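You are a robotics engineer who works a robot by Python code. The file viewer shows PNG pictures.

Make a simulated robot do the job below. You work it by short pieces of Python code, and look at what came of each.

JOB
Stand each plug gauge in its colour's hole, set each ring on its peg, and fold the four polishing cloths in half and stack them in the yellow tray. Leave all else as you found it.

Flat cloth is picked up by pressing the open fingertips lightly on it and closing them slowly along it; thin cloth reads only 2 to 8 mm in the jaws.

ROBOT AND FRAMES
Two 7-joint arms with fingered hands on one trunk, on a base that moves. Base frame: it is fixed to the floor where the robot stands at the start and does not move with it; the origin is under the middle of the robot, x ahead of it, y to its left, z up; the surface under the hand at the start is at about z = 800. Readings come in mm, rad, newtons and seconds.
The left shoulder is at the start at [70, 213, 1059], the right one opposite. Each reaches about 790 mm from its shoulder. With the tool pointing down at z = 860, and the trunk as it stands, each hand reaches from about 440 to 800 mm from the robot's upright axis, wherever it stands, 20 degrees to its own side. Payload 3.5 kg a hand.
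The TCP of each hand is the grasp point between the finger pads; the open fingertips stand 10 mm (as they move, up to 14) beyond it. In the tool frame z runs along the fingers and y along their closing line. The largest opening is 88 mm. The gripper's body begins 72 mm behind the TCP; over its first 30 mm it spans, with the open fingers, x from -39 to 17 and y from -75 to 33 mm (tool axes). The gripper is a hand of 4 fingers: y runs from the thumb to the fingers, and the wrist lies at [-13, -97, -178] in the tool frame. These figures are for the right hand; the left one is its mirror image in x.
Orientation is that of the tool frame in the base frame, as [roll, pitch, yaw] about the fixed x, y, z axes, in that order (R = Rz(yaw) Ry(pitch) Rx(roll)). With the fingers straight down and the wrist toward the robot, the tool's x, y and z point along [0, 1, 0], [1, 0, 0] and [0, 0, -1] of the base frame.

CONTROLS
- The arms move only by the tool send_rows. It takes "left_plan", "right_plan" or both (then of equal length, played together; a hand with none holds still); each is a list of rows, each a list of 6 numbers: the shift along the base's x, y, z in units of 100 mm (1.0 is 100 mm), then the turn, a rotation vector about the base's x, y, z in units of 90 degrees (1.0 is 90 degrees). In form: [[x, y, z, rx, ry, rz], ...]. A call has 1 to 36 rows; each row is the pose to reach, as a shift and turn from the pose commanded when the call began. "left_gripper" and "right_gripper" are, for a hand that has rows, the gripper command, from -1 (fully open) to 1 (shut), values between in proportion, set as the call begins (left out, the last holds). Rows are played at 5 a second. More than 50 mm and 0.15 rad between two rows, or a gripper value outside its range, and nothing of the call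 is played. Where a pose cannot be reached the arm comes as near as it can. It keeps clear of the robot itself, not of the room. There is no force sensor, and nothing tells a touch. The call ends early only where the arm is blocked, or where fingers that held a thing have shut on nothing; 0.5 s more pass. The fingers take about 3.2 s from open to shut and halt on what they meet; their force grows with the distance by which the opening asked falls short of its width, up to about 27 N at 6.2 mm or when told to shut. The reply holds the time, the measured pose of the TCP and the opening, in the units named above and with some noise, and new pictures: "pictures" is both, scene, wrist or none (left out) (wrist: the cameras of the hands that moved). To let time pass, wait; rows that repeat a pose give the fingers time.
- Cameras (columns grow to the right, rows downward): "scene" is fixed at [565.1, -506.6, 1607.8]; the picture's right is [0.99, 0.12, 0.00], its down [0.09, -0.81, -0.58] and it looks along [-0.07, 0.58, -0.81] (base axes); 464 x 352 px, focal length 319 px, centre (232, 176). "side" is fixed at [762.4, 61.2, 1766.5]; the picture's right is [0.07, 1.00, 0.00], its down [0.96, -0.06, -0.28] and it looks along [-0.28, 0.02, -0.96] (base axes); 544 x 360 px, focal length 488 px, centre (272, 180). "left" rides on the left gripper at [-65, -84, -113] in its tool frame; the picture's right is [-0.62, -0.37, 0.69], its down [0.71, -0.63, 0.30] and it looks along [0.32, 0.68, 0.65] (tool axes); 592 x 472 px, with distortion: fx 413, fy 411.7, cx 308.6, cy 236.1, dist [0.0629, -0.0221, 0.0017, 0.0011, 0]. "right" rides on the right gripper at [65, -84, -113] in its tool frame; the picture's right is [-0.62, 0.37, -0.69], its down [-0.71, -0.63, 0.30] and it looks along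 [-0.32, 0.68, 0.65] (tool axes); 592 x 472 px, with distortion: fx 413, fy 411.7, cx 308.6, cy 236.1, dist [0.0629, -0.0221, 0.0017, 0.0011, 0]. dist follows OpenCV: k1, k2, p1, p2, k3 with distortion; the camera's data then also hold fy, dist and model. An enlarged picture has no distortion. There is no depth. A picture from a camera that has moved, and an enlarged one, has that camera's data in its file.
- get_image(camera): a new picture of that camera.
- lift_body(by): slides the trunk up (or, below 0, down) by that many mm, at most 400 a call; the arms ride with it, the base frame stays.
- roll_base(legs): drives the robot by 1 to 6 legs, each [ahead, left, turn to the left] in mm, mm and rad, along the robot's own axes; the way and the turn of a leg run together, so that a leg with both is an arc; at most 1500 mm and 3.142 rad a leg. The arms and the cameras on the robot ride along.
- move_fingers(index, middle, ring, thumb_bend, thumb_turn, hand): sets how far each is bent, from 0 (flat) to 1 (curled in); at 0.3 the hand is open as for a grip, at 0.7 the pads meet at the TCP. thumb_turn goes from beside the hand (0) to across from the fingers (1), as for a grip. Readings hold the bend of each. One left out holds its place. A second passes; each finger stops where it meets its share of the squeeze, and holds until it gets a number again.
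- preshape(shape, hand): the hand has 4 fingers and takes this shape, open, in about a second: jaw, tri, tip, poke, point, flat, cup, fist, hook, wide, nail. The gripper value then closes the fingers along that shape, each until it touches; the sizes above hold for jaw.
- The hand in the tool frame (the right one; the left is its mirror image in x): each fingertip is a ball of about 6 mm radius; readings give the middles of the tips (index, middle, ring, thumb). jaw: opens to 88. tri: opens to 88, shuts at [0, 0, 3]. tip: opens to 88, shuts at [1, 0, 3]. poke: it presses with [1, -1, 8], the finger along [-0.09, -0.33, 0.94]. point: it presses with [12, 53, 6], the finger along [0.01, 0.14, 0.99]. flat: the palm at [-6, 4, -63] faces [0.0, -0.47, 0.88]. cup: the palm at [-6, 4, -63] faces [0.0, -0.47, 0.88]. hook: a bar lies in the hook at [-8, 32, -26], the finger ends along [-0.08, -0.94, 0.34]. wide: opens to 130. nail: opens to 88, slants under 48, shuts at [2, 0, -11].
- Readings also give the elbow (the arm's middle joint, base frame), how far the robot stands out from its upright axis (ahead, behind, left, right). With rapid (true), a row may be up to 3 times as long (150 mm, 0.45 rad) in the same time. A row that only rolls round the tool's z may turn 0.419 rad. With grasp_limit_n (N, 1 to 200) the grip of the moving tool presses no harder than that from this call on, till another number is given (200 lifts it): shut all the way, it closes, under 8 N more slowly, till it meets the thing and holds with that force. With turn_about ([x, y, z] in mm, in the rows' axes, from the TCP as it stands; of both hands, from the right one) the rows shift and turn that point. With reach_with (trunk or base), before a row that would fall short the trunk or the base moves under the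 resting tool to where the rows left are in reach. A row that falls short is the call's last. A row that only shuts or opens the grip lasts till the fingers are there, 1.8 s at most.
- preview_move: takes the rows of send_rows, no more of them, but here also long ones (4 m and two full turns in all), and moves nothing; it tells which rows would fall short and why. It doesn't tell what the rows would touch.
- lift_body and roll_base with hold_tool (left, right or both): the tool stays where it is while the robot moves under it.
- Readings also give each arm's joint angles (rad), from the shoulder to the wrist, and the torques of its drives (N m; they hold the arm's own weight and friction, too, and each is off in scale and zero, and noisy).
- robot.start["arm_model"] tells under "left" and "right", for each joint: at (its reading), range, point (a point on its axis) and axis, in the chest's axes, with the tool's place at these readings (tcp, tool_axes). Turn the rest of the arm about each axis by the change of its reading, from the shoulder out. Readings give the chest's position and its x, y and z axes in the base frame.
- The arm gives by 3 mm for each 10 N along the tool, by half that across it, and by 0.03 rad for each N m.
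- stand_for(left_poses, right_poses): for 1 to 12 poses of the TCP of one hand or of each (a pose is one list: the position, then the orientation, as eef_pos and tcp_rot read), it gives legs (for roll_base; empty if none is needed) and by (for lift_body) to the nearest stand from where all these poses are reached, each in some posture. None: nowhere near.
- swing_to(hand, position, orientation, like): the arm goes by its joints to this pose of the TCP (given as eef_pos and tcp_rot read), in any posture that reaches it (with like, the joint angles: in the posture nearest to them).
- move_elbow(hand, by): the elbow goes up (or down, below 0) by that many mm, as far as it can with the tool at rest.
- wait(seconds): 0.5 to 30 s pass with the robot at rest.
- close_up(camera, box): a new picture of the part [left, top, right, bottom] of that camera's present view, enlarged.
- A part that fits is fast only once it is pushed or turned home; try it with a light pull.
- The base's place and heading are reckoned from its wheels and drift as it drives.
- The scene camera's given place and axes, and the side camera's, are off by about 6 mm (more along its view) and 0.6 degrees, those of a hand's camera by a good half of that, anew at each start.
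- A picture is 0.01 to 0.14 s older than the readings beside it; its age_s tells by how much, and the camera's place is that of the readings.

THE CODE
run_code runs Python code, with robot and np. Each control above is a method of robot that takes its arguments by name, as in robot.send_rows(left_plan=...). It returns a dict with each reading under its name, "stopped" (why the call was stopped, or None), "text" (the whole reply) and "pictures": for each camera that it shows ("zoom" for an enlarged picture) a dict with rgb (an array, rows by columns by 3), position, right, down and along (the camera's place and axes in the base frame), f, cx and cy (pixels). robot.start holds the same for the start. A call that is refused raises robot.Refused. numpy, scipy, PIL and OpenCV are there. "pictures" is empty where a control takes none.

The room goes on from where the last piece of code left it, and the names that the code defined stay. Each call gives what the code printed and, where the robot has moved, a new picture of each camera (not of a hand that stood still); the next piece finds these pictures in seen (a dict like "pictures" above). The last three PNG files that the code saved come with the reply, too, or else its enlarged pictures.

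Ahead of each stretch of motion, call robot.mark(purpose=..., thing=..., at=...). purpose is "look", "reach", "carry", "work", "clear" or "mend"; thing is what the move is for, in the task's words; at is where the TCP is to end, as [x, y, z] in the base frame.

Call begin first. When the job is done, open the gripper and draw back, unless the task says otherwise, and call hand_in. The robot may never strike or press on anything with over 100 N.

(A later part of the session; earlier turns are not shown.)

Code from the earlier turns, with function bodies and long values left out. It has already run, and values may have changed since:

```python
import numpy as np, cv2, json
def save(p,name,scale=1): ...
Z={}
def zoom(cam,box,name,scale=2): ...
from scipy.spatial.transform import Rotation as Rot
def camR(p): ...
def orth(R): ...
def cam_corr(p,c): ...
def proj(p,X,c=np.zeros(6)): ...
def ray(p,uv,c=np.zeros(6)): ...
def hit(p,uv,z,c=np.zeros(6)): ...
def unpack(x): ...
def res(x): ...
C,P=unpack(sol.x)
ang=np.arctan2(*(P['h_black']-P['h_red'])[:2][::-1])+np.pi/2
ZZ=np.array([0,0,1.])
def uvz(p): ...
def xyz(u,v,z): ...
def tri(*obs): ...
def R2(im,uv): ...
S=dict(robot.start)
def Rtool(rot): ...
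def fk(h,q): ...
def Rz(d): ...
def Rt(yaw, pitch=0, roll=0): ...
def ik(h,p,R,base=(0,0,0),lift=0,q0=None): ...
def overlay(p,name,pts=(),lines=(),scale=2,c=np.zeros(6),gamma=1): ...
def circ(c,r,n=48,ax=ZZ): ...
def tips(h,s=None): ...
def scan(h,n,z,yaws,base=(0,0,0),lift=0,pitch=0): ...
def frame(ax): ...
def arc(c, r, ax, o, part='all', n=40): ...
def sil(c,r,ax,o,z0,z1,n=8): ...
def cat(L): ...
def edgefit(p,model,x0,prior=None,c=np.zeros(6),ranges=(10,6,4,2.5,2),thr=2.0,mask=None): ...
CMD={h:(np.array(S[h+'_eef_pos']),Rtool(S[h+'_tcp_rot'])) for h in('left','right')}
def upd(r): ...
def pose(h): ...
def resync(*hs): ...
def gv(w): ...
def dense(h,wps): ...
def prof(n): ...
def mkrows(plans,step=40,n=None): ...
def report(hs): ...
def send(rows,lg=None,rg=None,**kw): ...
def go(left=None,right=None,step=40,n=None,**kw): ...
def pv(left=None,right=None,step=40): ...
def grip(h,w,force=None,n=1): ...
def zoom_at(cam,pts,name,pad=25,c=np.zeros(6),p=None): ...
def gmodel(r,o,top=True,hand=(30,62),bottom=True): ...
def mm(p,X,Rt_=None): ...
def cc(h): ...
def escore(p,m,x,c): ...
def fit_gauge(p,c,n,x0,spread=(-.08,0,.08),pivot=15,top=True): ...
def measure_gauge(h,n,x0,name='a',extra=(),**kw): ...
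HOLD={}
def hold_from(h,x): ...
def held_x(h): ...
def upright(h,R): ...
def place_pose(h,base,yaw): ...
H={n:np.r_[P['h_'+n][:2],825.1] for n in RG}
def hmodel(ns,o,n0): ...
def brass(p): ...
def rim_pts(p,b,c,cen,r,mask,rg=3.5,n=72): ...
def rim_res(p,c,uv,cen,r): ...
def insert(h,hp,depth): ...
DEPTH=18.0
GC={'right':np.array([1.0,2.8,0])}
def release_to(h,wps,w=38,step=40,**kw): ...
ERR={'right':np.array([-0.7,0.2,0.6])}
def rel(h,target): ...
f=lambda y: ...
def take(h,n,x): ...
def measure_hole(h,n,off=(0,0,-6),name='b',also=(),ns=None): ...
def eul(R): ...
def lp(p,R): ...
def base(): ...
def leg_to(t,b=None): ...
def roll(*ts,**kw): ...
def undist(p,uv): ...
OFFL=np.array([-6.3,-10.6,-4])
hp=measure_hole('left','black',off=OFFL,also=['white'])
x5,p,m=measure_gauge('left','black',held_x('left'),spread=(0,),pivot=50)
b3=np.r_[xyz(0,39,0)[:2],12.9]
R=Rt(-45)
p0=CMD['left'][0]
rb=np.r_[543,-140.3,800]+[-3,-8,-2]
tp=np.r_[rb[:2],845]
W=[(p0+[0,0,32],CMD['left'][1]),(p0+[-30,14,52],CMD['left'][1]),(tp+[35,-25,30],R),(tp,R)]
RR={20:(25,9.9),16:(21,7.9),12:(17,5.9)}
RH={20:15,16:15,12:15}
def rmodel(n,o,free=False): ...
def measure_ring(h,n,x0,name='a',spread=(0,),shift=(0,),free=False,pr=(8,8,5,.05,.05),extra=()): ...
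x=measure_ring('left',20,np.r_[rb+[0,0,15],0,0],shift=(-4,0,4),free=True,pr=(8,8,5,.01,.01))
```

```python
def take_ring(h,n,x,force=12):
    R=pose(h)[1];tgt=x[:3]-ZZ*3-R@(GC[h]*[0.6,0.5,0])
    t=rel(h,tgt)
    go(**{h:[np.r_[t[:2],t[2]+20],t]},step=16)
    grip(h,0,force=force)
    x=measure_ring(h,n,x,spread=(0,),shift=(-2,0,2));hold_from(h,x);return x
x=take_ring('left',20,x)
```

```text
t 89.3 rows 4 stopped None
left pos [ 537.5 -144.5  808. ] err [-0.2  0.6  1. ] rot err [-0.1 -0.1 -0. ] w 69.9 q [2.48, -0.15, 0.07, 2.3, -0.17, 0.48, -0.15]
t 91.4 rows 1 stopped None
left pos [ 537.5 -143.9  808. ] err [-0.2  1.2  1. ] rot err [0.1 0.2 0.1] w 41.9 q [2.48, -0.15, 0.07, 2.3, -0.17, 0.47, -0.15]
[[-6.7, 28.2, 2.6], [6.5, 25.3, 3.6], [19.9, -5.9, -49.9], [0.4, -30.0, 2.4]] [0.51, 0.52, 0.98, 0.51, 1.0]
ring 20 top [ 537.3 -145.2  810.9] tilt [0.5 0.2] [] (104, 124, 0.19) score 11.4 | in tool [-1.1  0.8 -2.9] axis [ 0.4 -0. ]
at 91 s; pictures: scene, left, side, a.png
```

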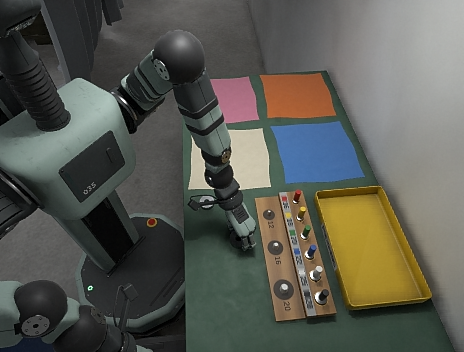

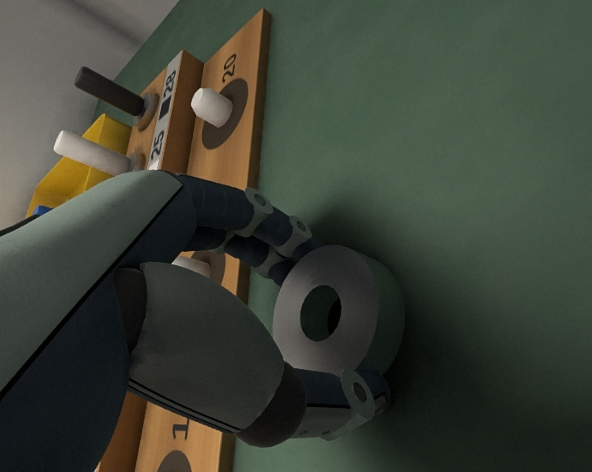

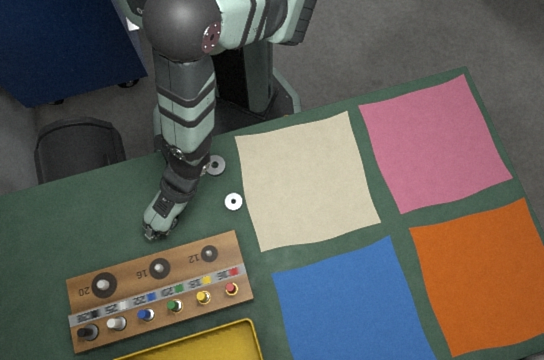

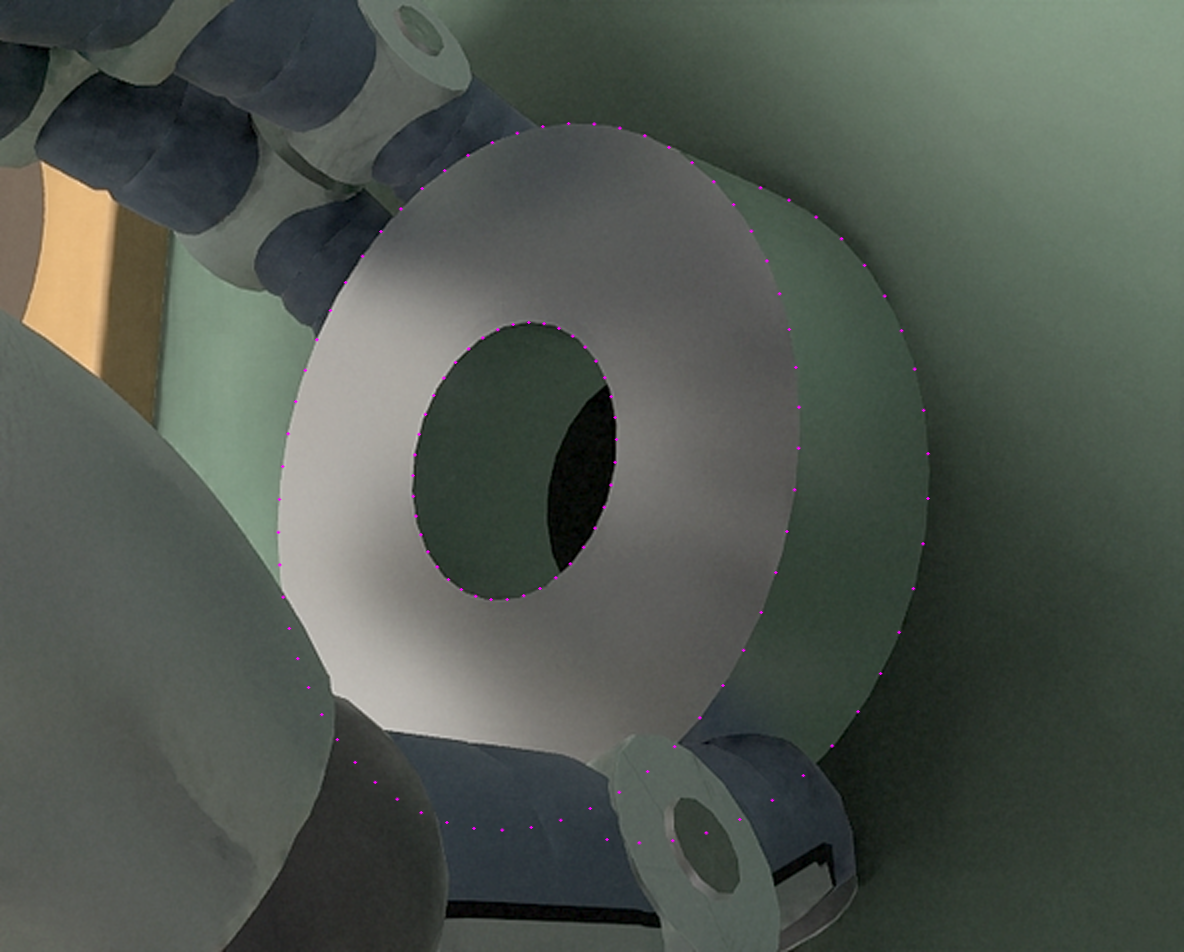

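```python
PEG={n:np.r_[(P['peg%d'%n][:2]+P['disc%d'%n][:2])/2,807.] for n in(12,16,20)}
OFFL=np.array([-6.5,-10,-4.2])
tp,R=place_pose('left',PEG[20]+OFFL+[0,0,20+34+15],-45);tp=tp-ERR['left']
p0=CMD['left'][0]
W=[p0+[1,-1,25],(p0+[35,-35,58],CMD['left'][1]),(tp,R)]
pv(left=W+[tp-[0,0,55]])
robot.mark(purpose='carry',thing='20 mm ring',at=(tp-[0,0,54]).tolist())
go(left=W,step=36)
x=measure_ring('left',20,held_x('left'),spread=(-.05,0,.05));hold_from('left',x)
c=cc('left');p=zoom_at('left',circ(PEG[20]+OFFL,45),'b',15,c=c);o=p['position']+c[:3]
overlay(p,'b',lines=[circ(PEG[20]+OFFL,25),circ(PEG[20]+OFFL,9.5),circ(PEG[20]+OFFL+ZZ*20,6.5)],c=c,gamma=0.6)
```

```text
every row is in reach
left fingertips at the last pose, as now bent (base frame): [[673.0, -292.0, 810.0], [682.0, -281.0, 810.0], [669.0, -249.0, 863.0], [638.0, -247.0, 811.0]]
t 93.6 rows 9 stopped None
left pos [ 658.1 -268.4  868. ] err [-0.6  0.5 -0.2] rot err [ 0.  -0.  -0.1] w 41.6 q [2.35, -0.2, 0.1, 1.58, -0.1, -0.11, -0.02]
ring 20 top [ 658.2 -269.9  870.7] tilt [ 0.1 -0.1] [] (104, 124, 0.2) score 11.4 | in tool [-0.9  1.1 -2.7] axis [0.4 0.2]
at 94 s; pictures: scene, left, side, a.png, b.png
```

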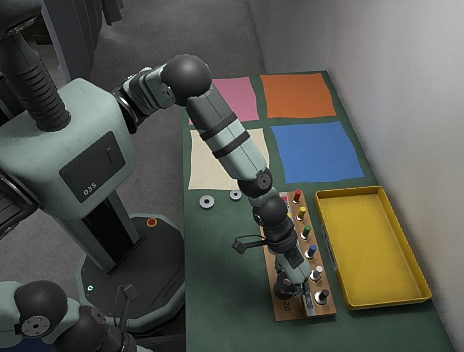

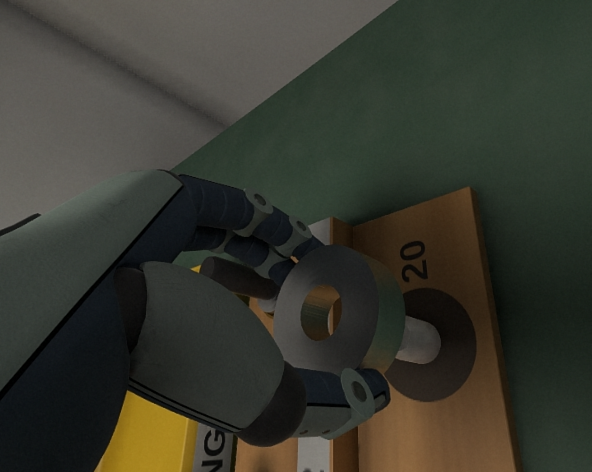

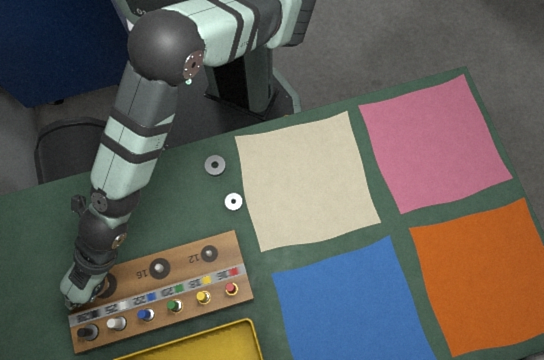

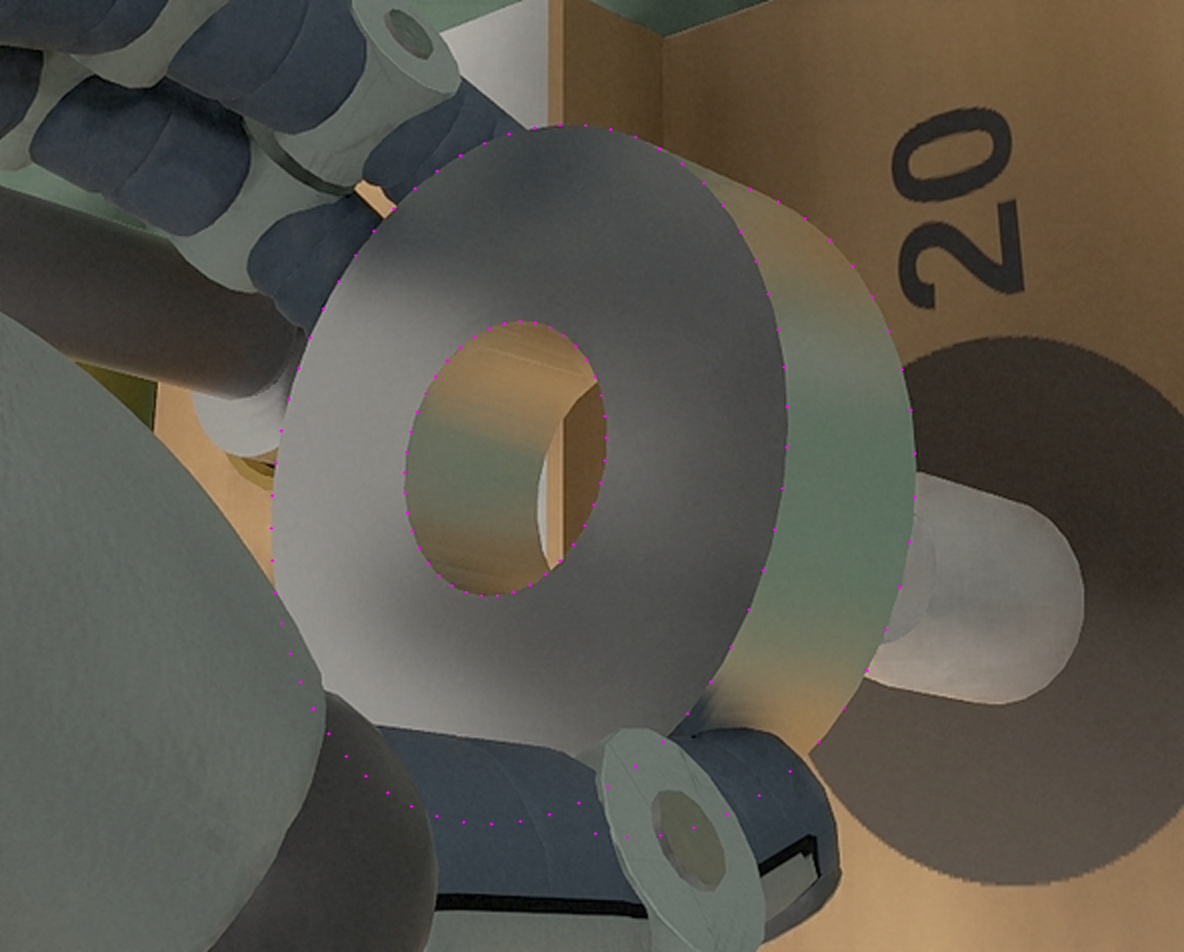

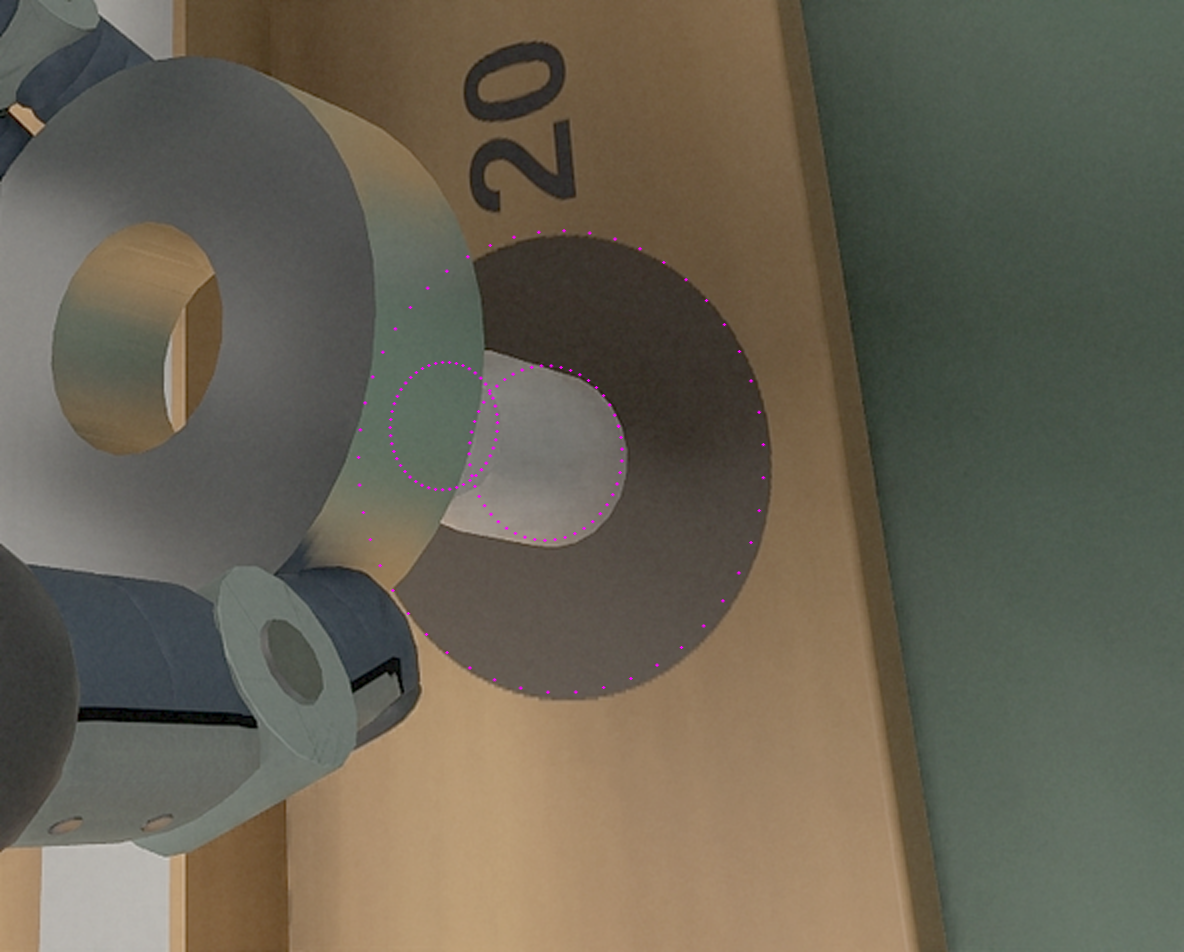

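```python
p=Z['s3'];o=cam_corr(p,C['side'])[0];RD={}
for n in PEG:
    x,q=edgefit(p,lambda x:arc(np.r_[x[:2],807.],x[2],ZZ,o),[*PEG[n][:2],n+5],c=C['side'],ranges=(4,3,2));print(n,x.round(2).tolist(),q);RD[n]=x[2]
def measure_peg(h,n,off,name='b'):
    c=cc(h);p=zoom_at(h,circ(PEG[n]+off,40),name,15,c=c);o=p['position']+c[:3];xr=held_x(h)
    hull=cv2.convexHull(proj(p,np.vstack([circ(xr[:3]-ZZ*z,RR[n][0]+1) for z in(0,15)]),c).astype(np.float32))
    mask=lambda X,uv:np.array([cv2.pointPolygonTest(hull,(float(a),float(b)),False)<0 for a,b in uv])
    m=lambda x:cat([arc(x[:3],n+5,ZZ,o,n=90),arc(x[:3],x[3],ZZ,o,'near'),sil(x[:3],x[3],ZZ,o,2,11)]);best=None
    for d in [(a,b,0) for a in(-3,0,3) for b in(-3,0,3)]:
        x,q=edgefit(p,m,np.r_[PEG[n]+off+d,n/2-0.5],prior=(8,8,3,0.5),c=c,ranges=(20,12,6,3,2),mask=mask);s=escore(p,m,x,c)
        if best is None or s>best[0]:best=(s,x,q)
    s,x,q=best;print('peg',x,'off',x[:3]-PEG[n],q,'ring top - peg base',xr[:3]-x[:3])
    overlay(p,name,lines=[m(x)[0]],c=c,gamma=0.6);return x[:3]
pg=measure_peg('left',20,OFFL)
def set_ring(h,pg,end=15.3):
    pos,R=pose(h);Rn=upright(h,R);dR=Rn@R.T
    t=lambda dz:rel(h,pg+ZZ*dz-Rn@HOLD[h][0])
    z0=held_x(h)[2]-pg[2];zs=[z0-(z0-40)*0.3,z0-(z0-40)*0.72,40,34,28,23,18.5,end]
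    return send({h:np.array([np.r_[(t(z)-CMD[h][0])/100,Rot.from_matrix(dR).as_rotvec()/(np.pi/2)] for z in zs])})
assert np.linalg.norm(pg-PEG[20]-OFFL)<3
ERR['left']=np.array([-0.3,0.8,0.7])
set_ring('left',pg)
x=measure_ring('left',20,held_x('left'),spread=(0,));print('ring top - peg base',x[:3]-pg)
```

```text
12 [618.18, -55.37, 16.87] (40, 40, 0.03)
16 [640.5, -152.51, 20.87] (40, 40, 0.02)
20 [664.95, -259.44, 24.91] (40, 40, 0.02)
peg [ 657.7 -268.6  803.2    9.4] off [-7.5 -9.4 -3.8] (98, 126, 0.24) ring top - peg base [ 0.6 -1.2 67.5]
t 95.6 rows 8 stopped None
left pos [ 657.6 -267.1  815.5] err [-0.4  0.7 -0. ] rot err [-0.   0.1 -0.1] w 41.6 q [2.22, -0.21, 0.09, 1.56, -0.09, 0.0, -0.03]
ring 20 top [ 657.6 -268.7  818.2] tilt [0.2 0.3] [] (93, 124, 0.24) score 10.0 | in tool [-1.1  1.2 -2.7] axis [0.7 0. ]
ring top - peg base [-0.1 -0.1 15. ]
at 96 s; pictures: scene, left, side, b.png, a.png
```

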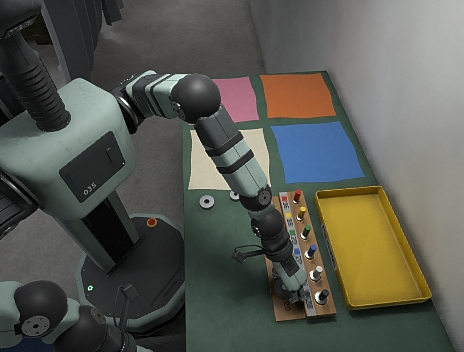

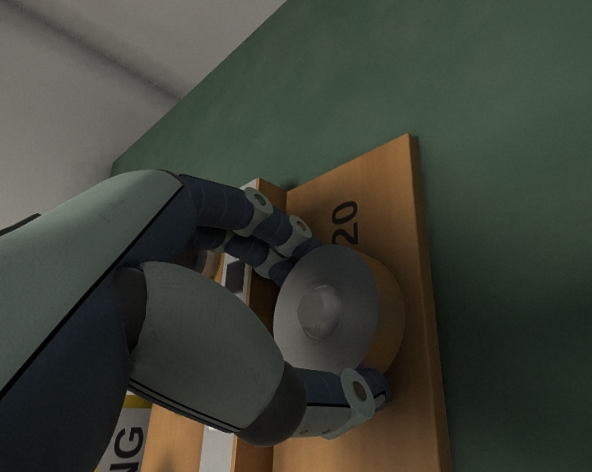

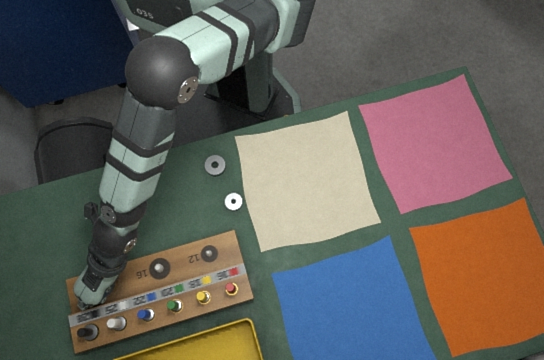

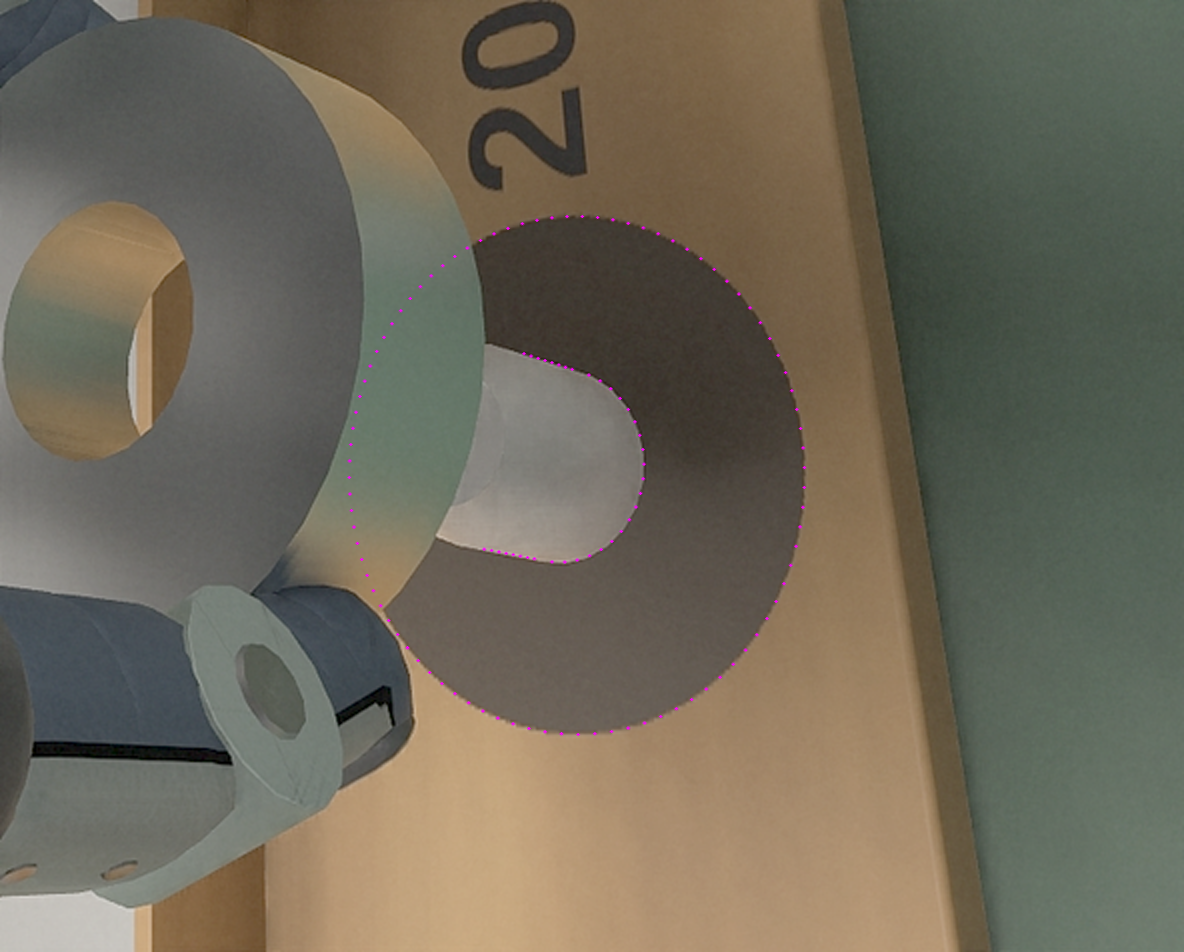

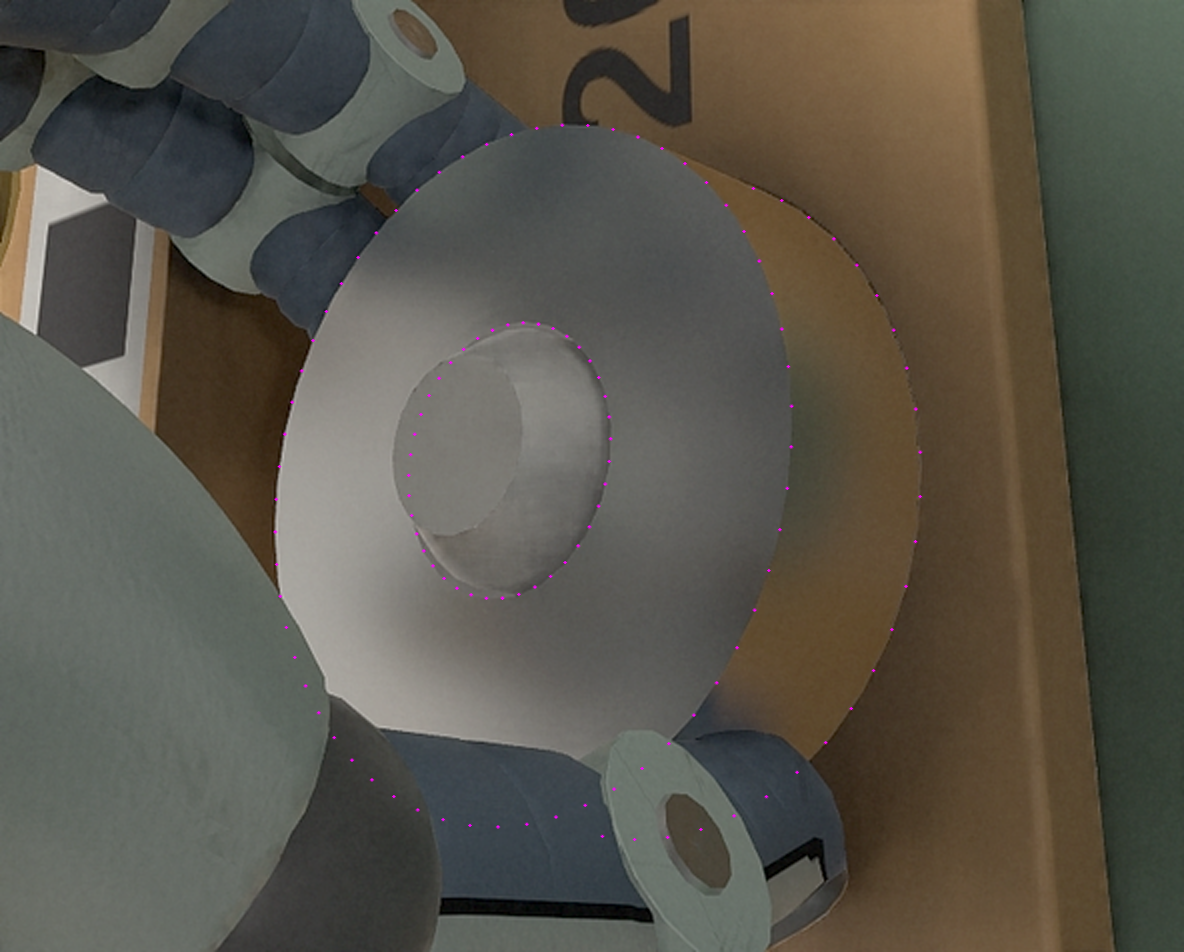

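```python
A0=np.degrees(ang)
def rf(p,b=None):
    b=base() if b is None else b;return np.r_[b[:2],0]+Rz(b[2])@np.array(p,float)
robot.mark(purpose='clear',thing='20 mm ring',at=rf([520,150,935]).tolist())
grip('left',60)
p0=CMD['left'][0]
go(left=[(p0+[0,0,35],CMD['left'][1]),(p0+[-14,8,80],CMD['left'][1]),(rf([520,150,935]),Rt(base()[2]))],step=40)
b3=np.r_[xyz(0,39,0)[:2],A0]
robot.mark(purpose='reach',thing='12 mm ring',at=[517,-2,808])
roll(b3)
```

```text
t 97.1 rows 1 stopped None
left pos [ 657.7 -267.6  815.8] err [-0.3  0.2  0.3] rot err [-0.1  0.2 -0.2] w 58.6 q [2.22, -0.21, 0.09, 1.56, -0.09, 0.0, -0.03]
[[-8.0, 35.2, 2.6], [7.2, 34.7, 3.5], [21.0, -6.7, -47.3], [0.0, -36.6, 2.4]] [0.43, 0.44, 0.95, 0.43, 0.99]
t 99.1 rows 8 stopped None
left pos [ 620.7 -156.3  934.9] err [ 0.1  0.8 -0.1] rot err [ 0.1 -0.1  0.1] w 59.3 q [2.75, -0.16, 0.06, 2.04, -0.02, -0.06, 0.17]
legs [[-112.27, 70.95, 0.71]] took 2.4 stopped None base [-9.6 40.8 13.3]
left pos [461.6 307.2 934.7] err [0. 0. 0.] rot err [0. 0. 0.] w 59.3 q [2.75, -0.16, 0.06, 2.03, -0.02, -0.06, 0.17]
right pos [536.1 -55.7 929.9] err [0. 0. 0.] rot err [0. 0. 0.] w 36.5 q [2.51, 0.76, 0.74, 2.06, 0.86, 0.07, -0.47]
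at 101 s; pictures: scene, right, left, side
```

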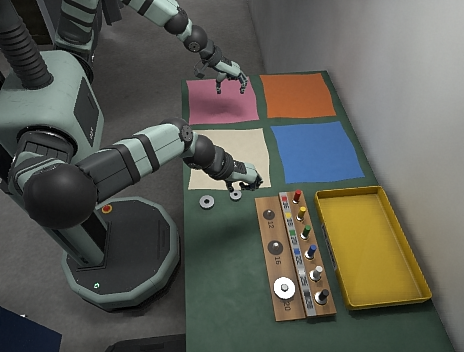

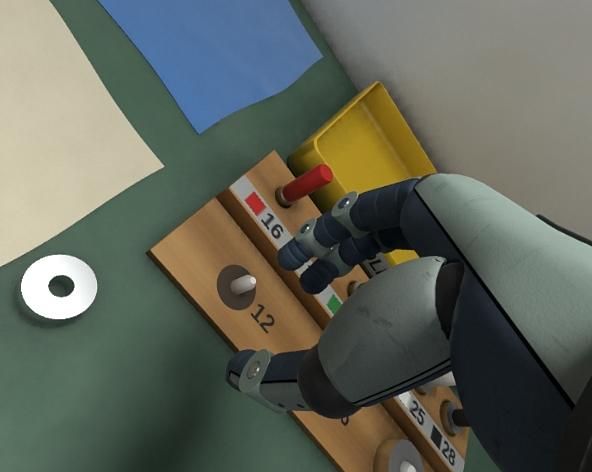

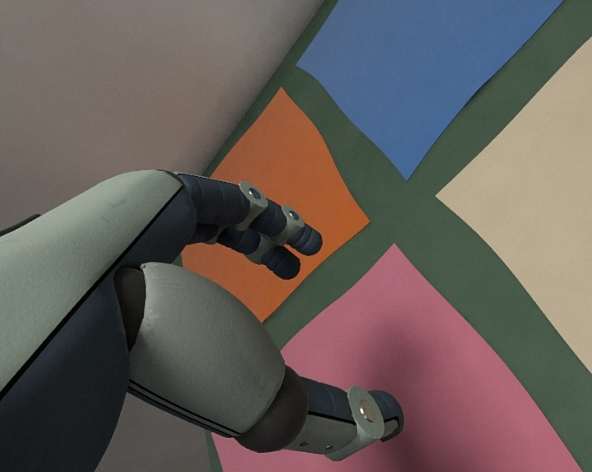

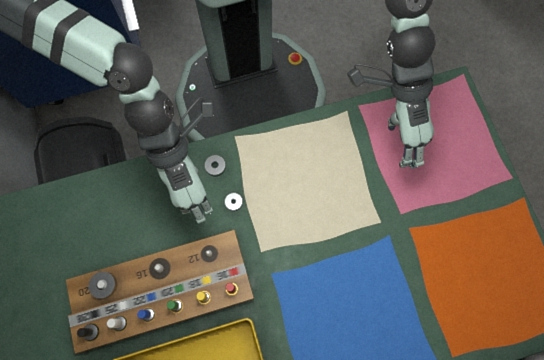

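```python
p=seen['right'];c=cc('right');x0=hit(p,undist(p,(61,286)),810,c);print(x0)
x=measure_ring('right',12,np.r_[x0,0,0],free=True,pr=(8,8,5,.01,.01))
R=Rt(A0+30);tp=np.r_[x[:2],x[2]+32]
W=[(tp+[3,-8,30],R),(tp,R)]
pv(right=W+[tp-[0,0,36]])
robot.mark(purpose='reach',thing='12 mm ring',at=[*tp[:2],x[2]-3])
go(right=W,step=36,rg=54)
ERR['right']=np.zeros(3)
x=measure_ring('right',12,x,free=True,shift=(-3,0,3),pr=(8,8,5,.01,.01))
```

```text
[516.5  -1.9 810. ]
ring 12 top [517.   -1.9 809.3] tilt [0.1 0. ] [ 0. -0.] (123, 124, 0.05) score 13.4 | in tool [ 56.7  -1.6 120.8] axis [0.2 0.4]
every row is in reach
right fingertips at the last pose, as now bent (base frame): [[529.0, 21.0, 802.0], [540.0, 10.0, 803.0], [526.0, -21.0, 853.0], [497.0, -19.0, 803.0]]
t 103.5 rows 8 stopped None
right pos [516.3  -1.7 841.6] err [-0.7  0.2  0.3] rot err [-0.2  0.2 -0.1] w 54.0 q [2.24, 0.73, 0.7, 2.04, 0.52, 0.14, -0.88]
ring 12 top [516.5  -1.3 808.9] tilt [0.3 0.1] [0. 0.] (118, 124, 0.02) score 12.8 | in tool [ 0.2  0.6 32.7] axis [-0.2 -0.1]
at 103 s; pictures: scene, right, side, a.png
```

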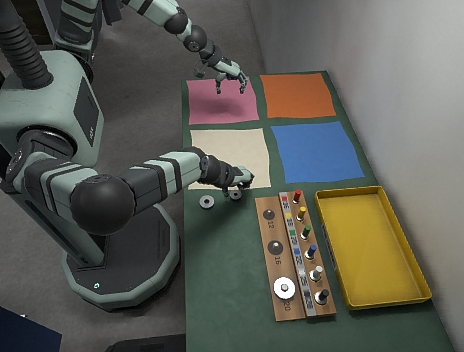

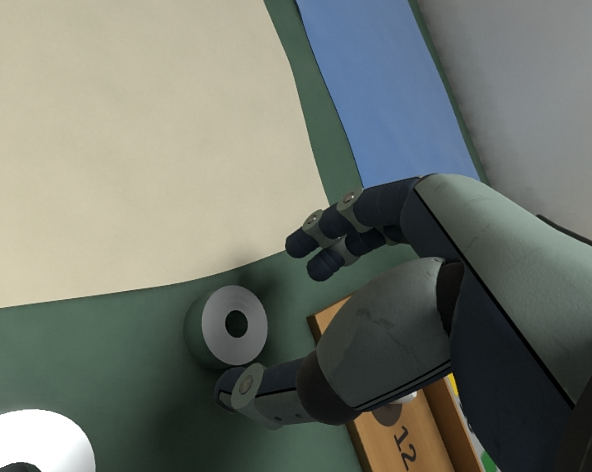

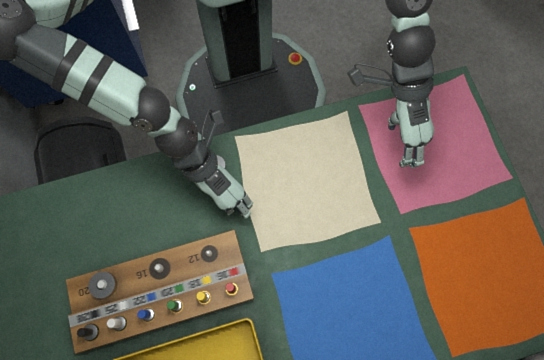

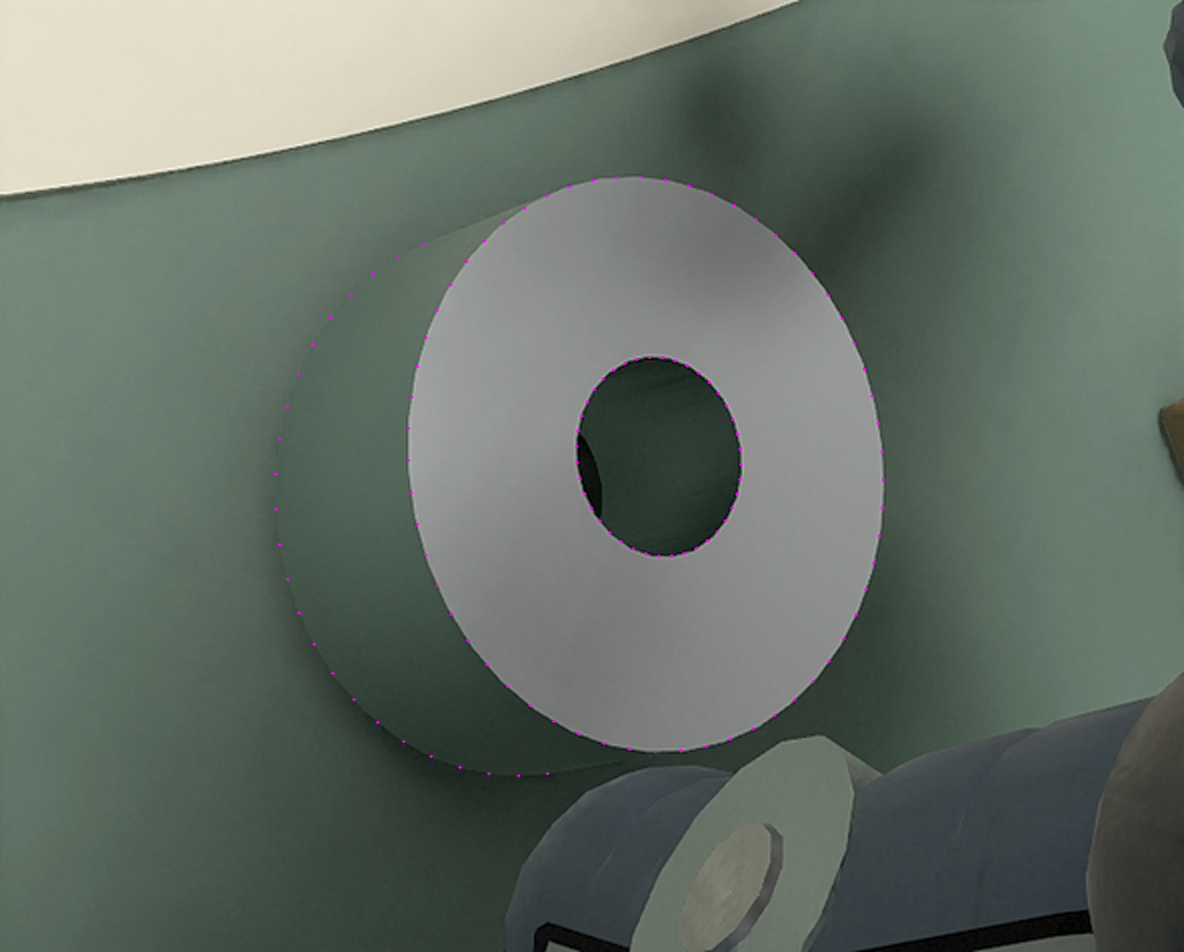

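```python
ERR['right']=np.array([-0.6,0.2,0.3])
x=take_ring('right',12,x+[0,0,0.7,0,0],force=10)
assert 20<S['right_grip_width']<36 and abs(HOLD['right'][0][2]+3)<3
OFFR=np.array([-0.5,1,-5.8])
tp,R=place_pose('right',PEG[12]+OFFR+[0,0,20+28+15],A0+30);tp=tp-ERR['right']
p0=CMD['right'][0]
W=[p0+[1,-1,25],(p0+[35,-20,54],CMD['right'][1]),(tp,R)]
robot.mark(purpose='carry',thing='12 mm ring',at=(tp-[0,0,48]).tolist())
go(right=W,step=36)
x=measure_ring('right',12,held_x('right'),spread=(-.05,0,.05));hold_from('right',x)
pg=measure_peg('right',12,OFFR)
```

```text
t 104.7 rows 4 stopped None
right pos [515.9  -1.9 806.7] err [-0.8  0.5  0.4] rot err [-0.1  0.2 -0.1] w 54.0 q [2.13, 0.74, 0.7, 2.02, 0.47, 0.22, -0.94]
t 106.8 rows 1 stopped None
right pos [515.6  -2.1 806.5] err [-1.1  0.3  0.2] rot err [-0.1  0.2 -0.1] w 26.7 q [2.13, 0.74, 0.7, 2.02, 0.47, 0.22, -0.94]
[[6.4, 17.8, 2.5], [-7.8, 17.8, 3.0], [-21.6, -6.1, -50.9], [0.7, -22.5, 2.0]] [0.59, 0.59, 0.99, 0.56, 1.0]
ring 12 top [515.3  -2.  809.1] tilt [0.5 0.2] [] (102, 124, 0.04) score 10.9 | in tool [ 0.3 -0.2 -2.6] axis [-0.2  0.3]
t 108.7 rows 7 stopped None
right pos [618.1 -54.5 861.4] err [-0.5  0.   0.1] rot err [ 0.   0.  -0.1] w 25.6 q [2.19, 0.74, 0.66, 1.62, 0.45, -0.18, -1.11]
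ring 12 top [617.7 -54.4 863.7] tilt [ 0.6 -0.4] [] (106, 124, 0.23) score 11.2 | in tool [ 0.4 -0.2 -2.3] axis [-0.9  0.5]
peg [617.3 -53.9 801.8   5.4] off [-0.9  1.4 -5.2] (116, 126, 0.22) ring top - peg base [ 0.4 -0.5 61.9]
at 109 s; pictures: scene, right, side, a.png, b.png
```

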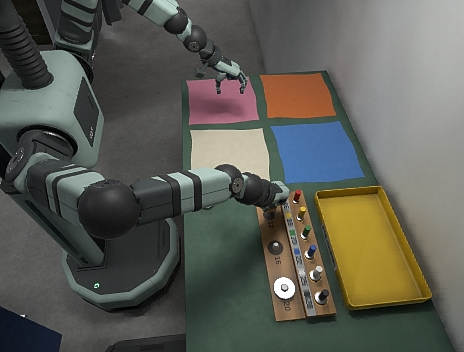

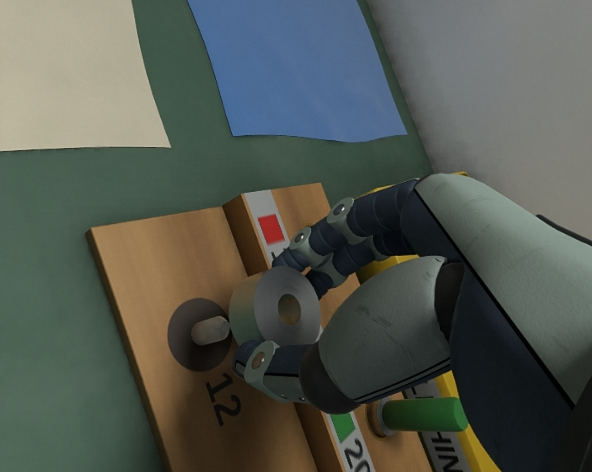

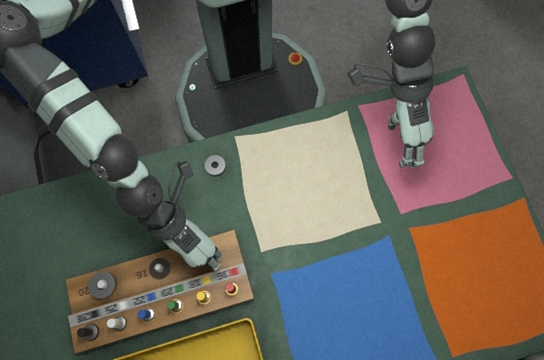

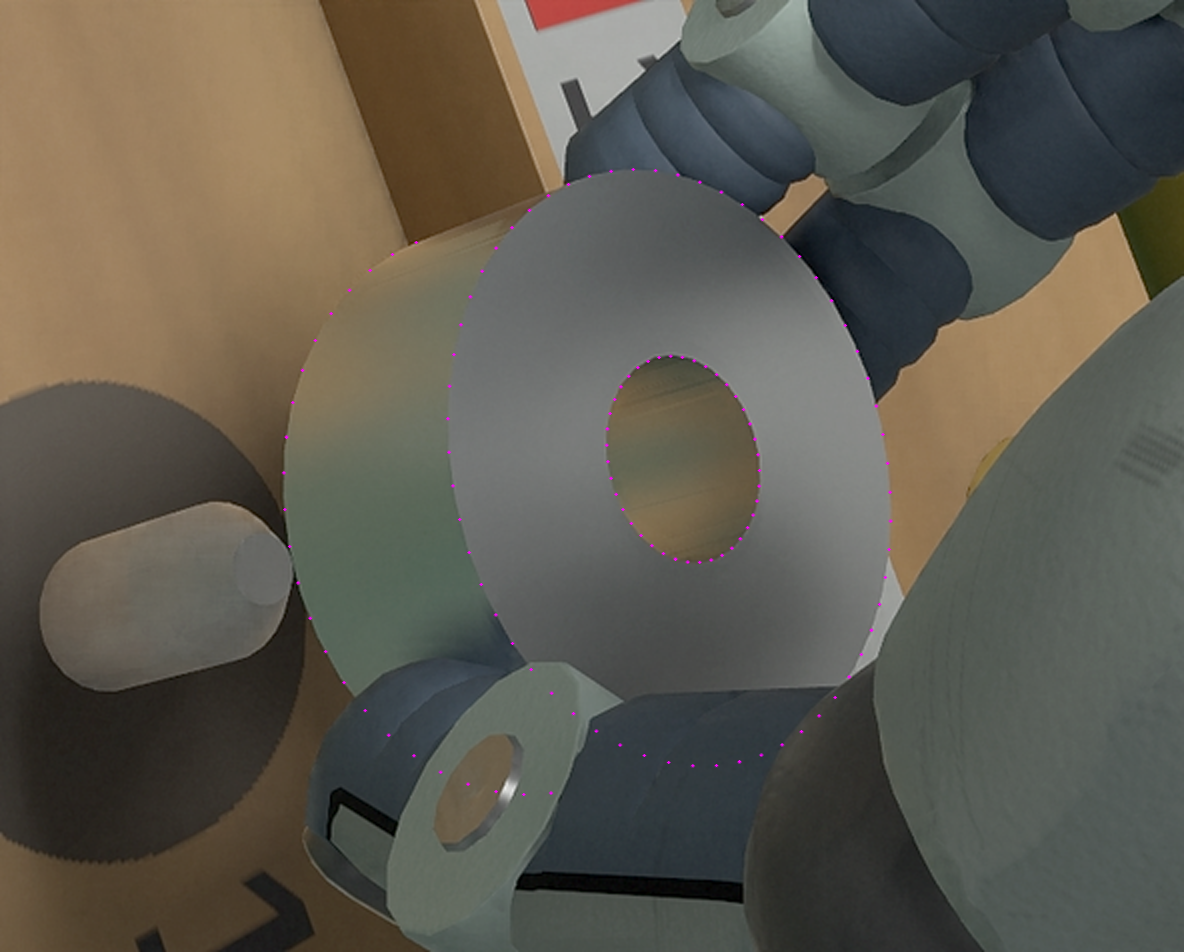

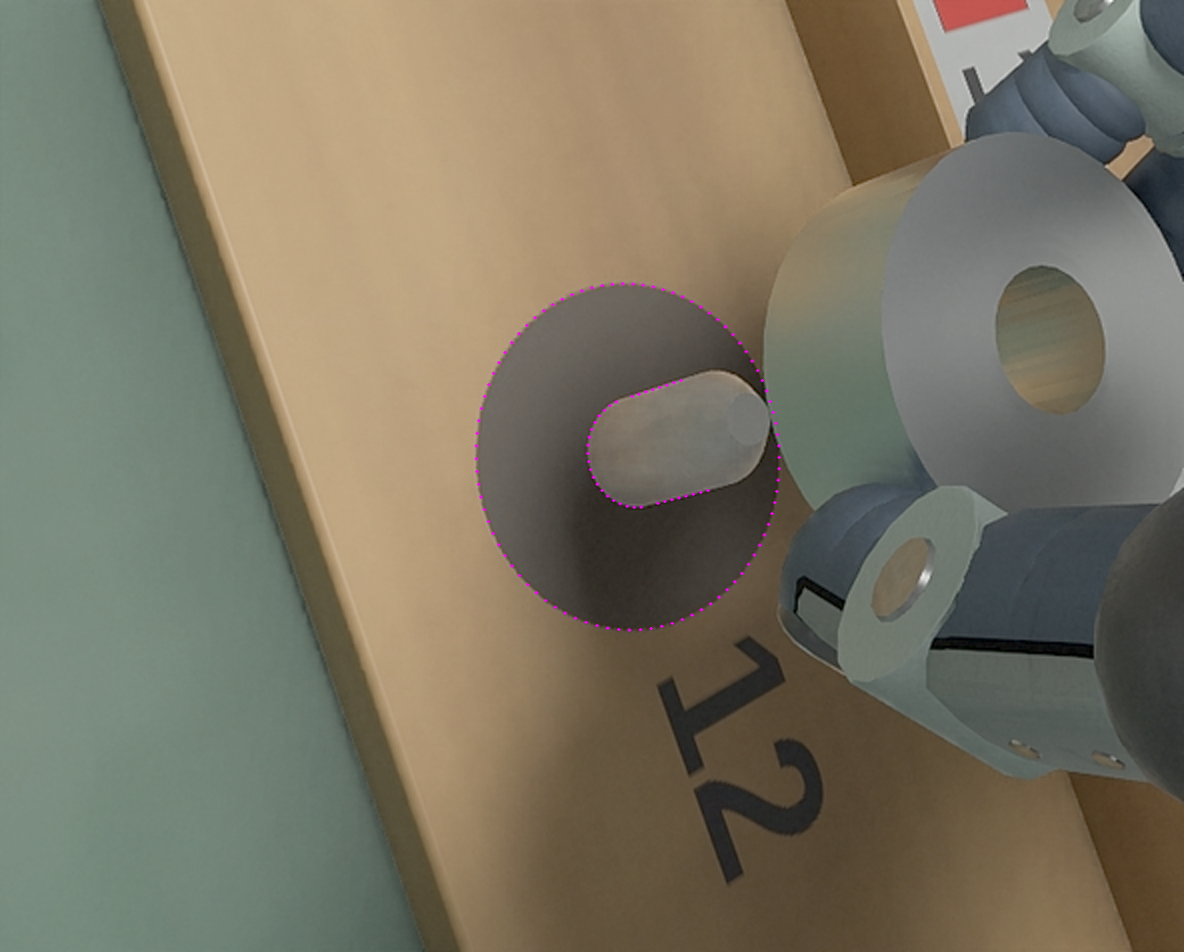

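```python
set_ring('right',pg)
x=measure_ring('right',12,held_x('right'),spread=(0,));print('ring top - peg base',x[:3]-pg)
```

```text
t 110.8 rows 8 stopped None
right pos [617.6 -53.7 814.7] err [-0.7  0.4  0.1] rot err [ 0.1  0.2 -0. ] w 25.6 q [2.07, 0.74, 0.67, 1.61, 0.39, -0.09, -1.15]
ring 12 top [617.4 -53.7 816.8] tilt [ 0.1 -0. ] [] (97, 124, 0.2) score 10.6 | in tool [ 0.1 -0.1 -2.1] axis [-0.9  0.5]
ring top - peg base [ 0.1  0.1 15. ]
at 111 s; pictures: scene, right, side, a.png
```

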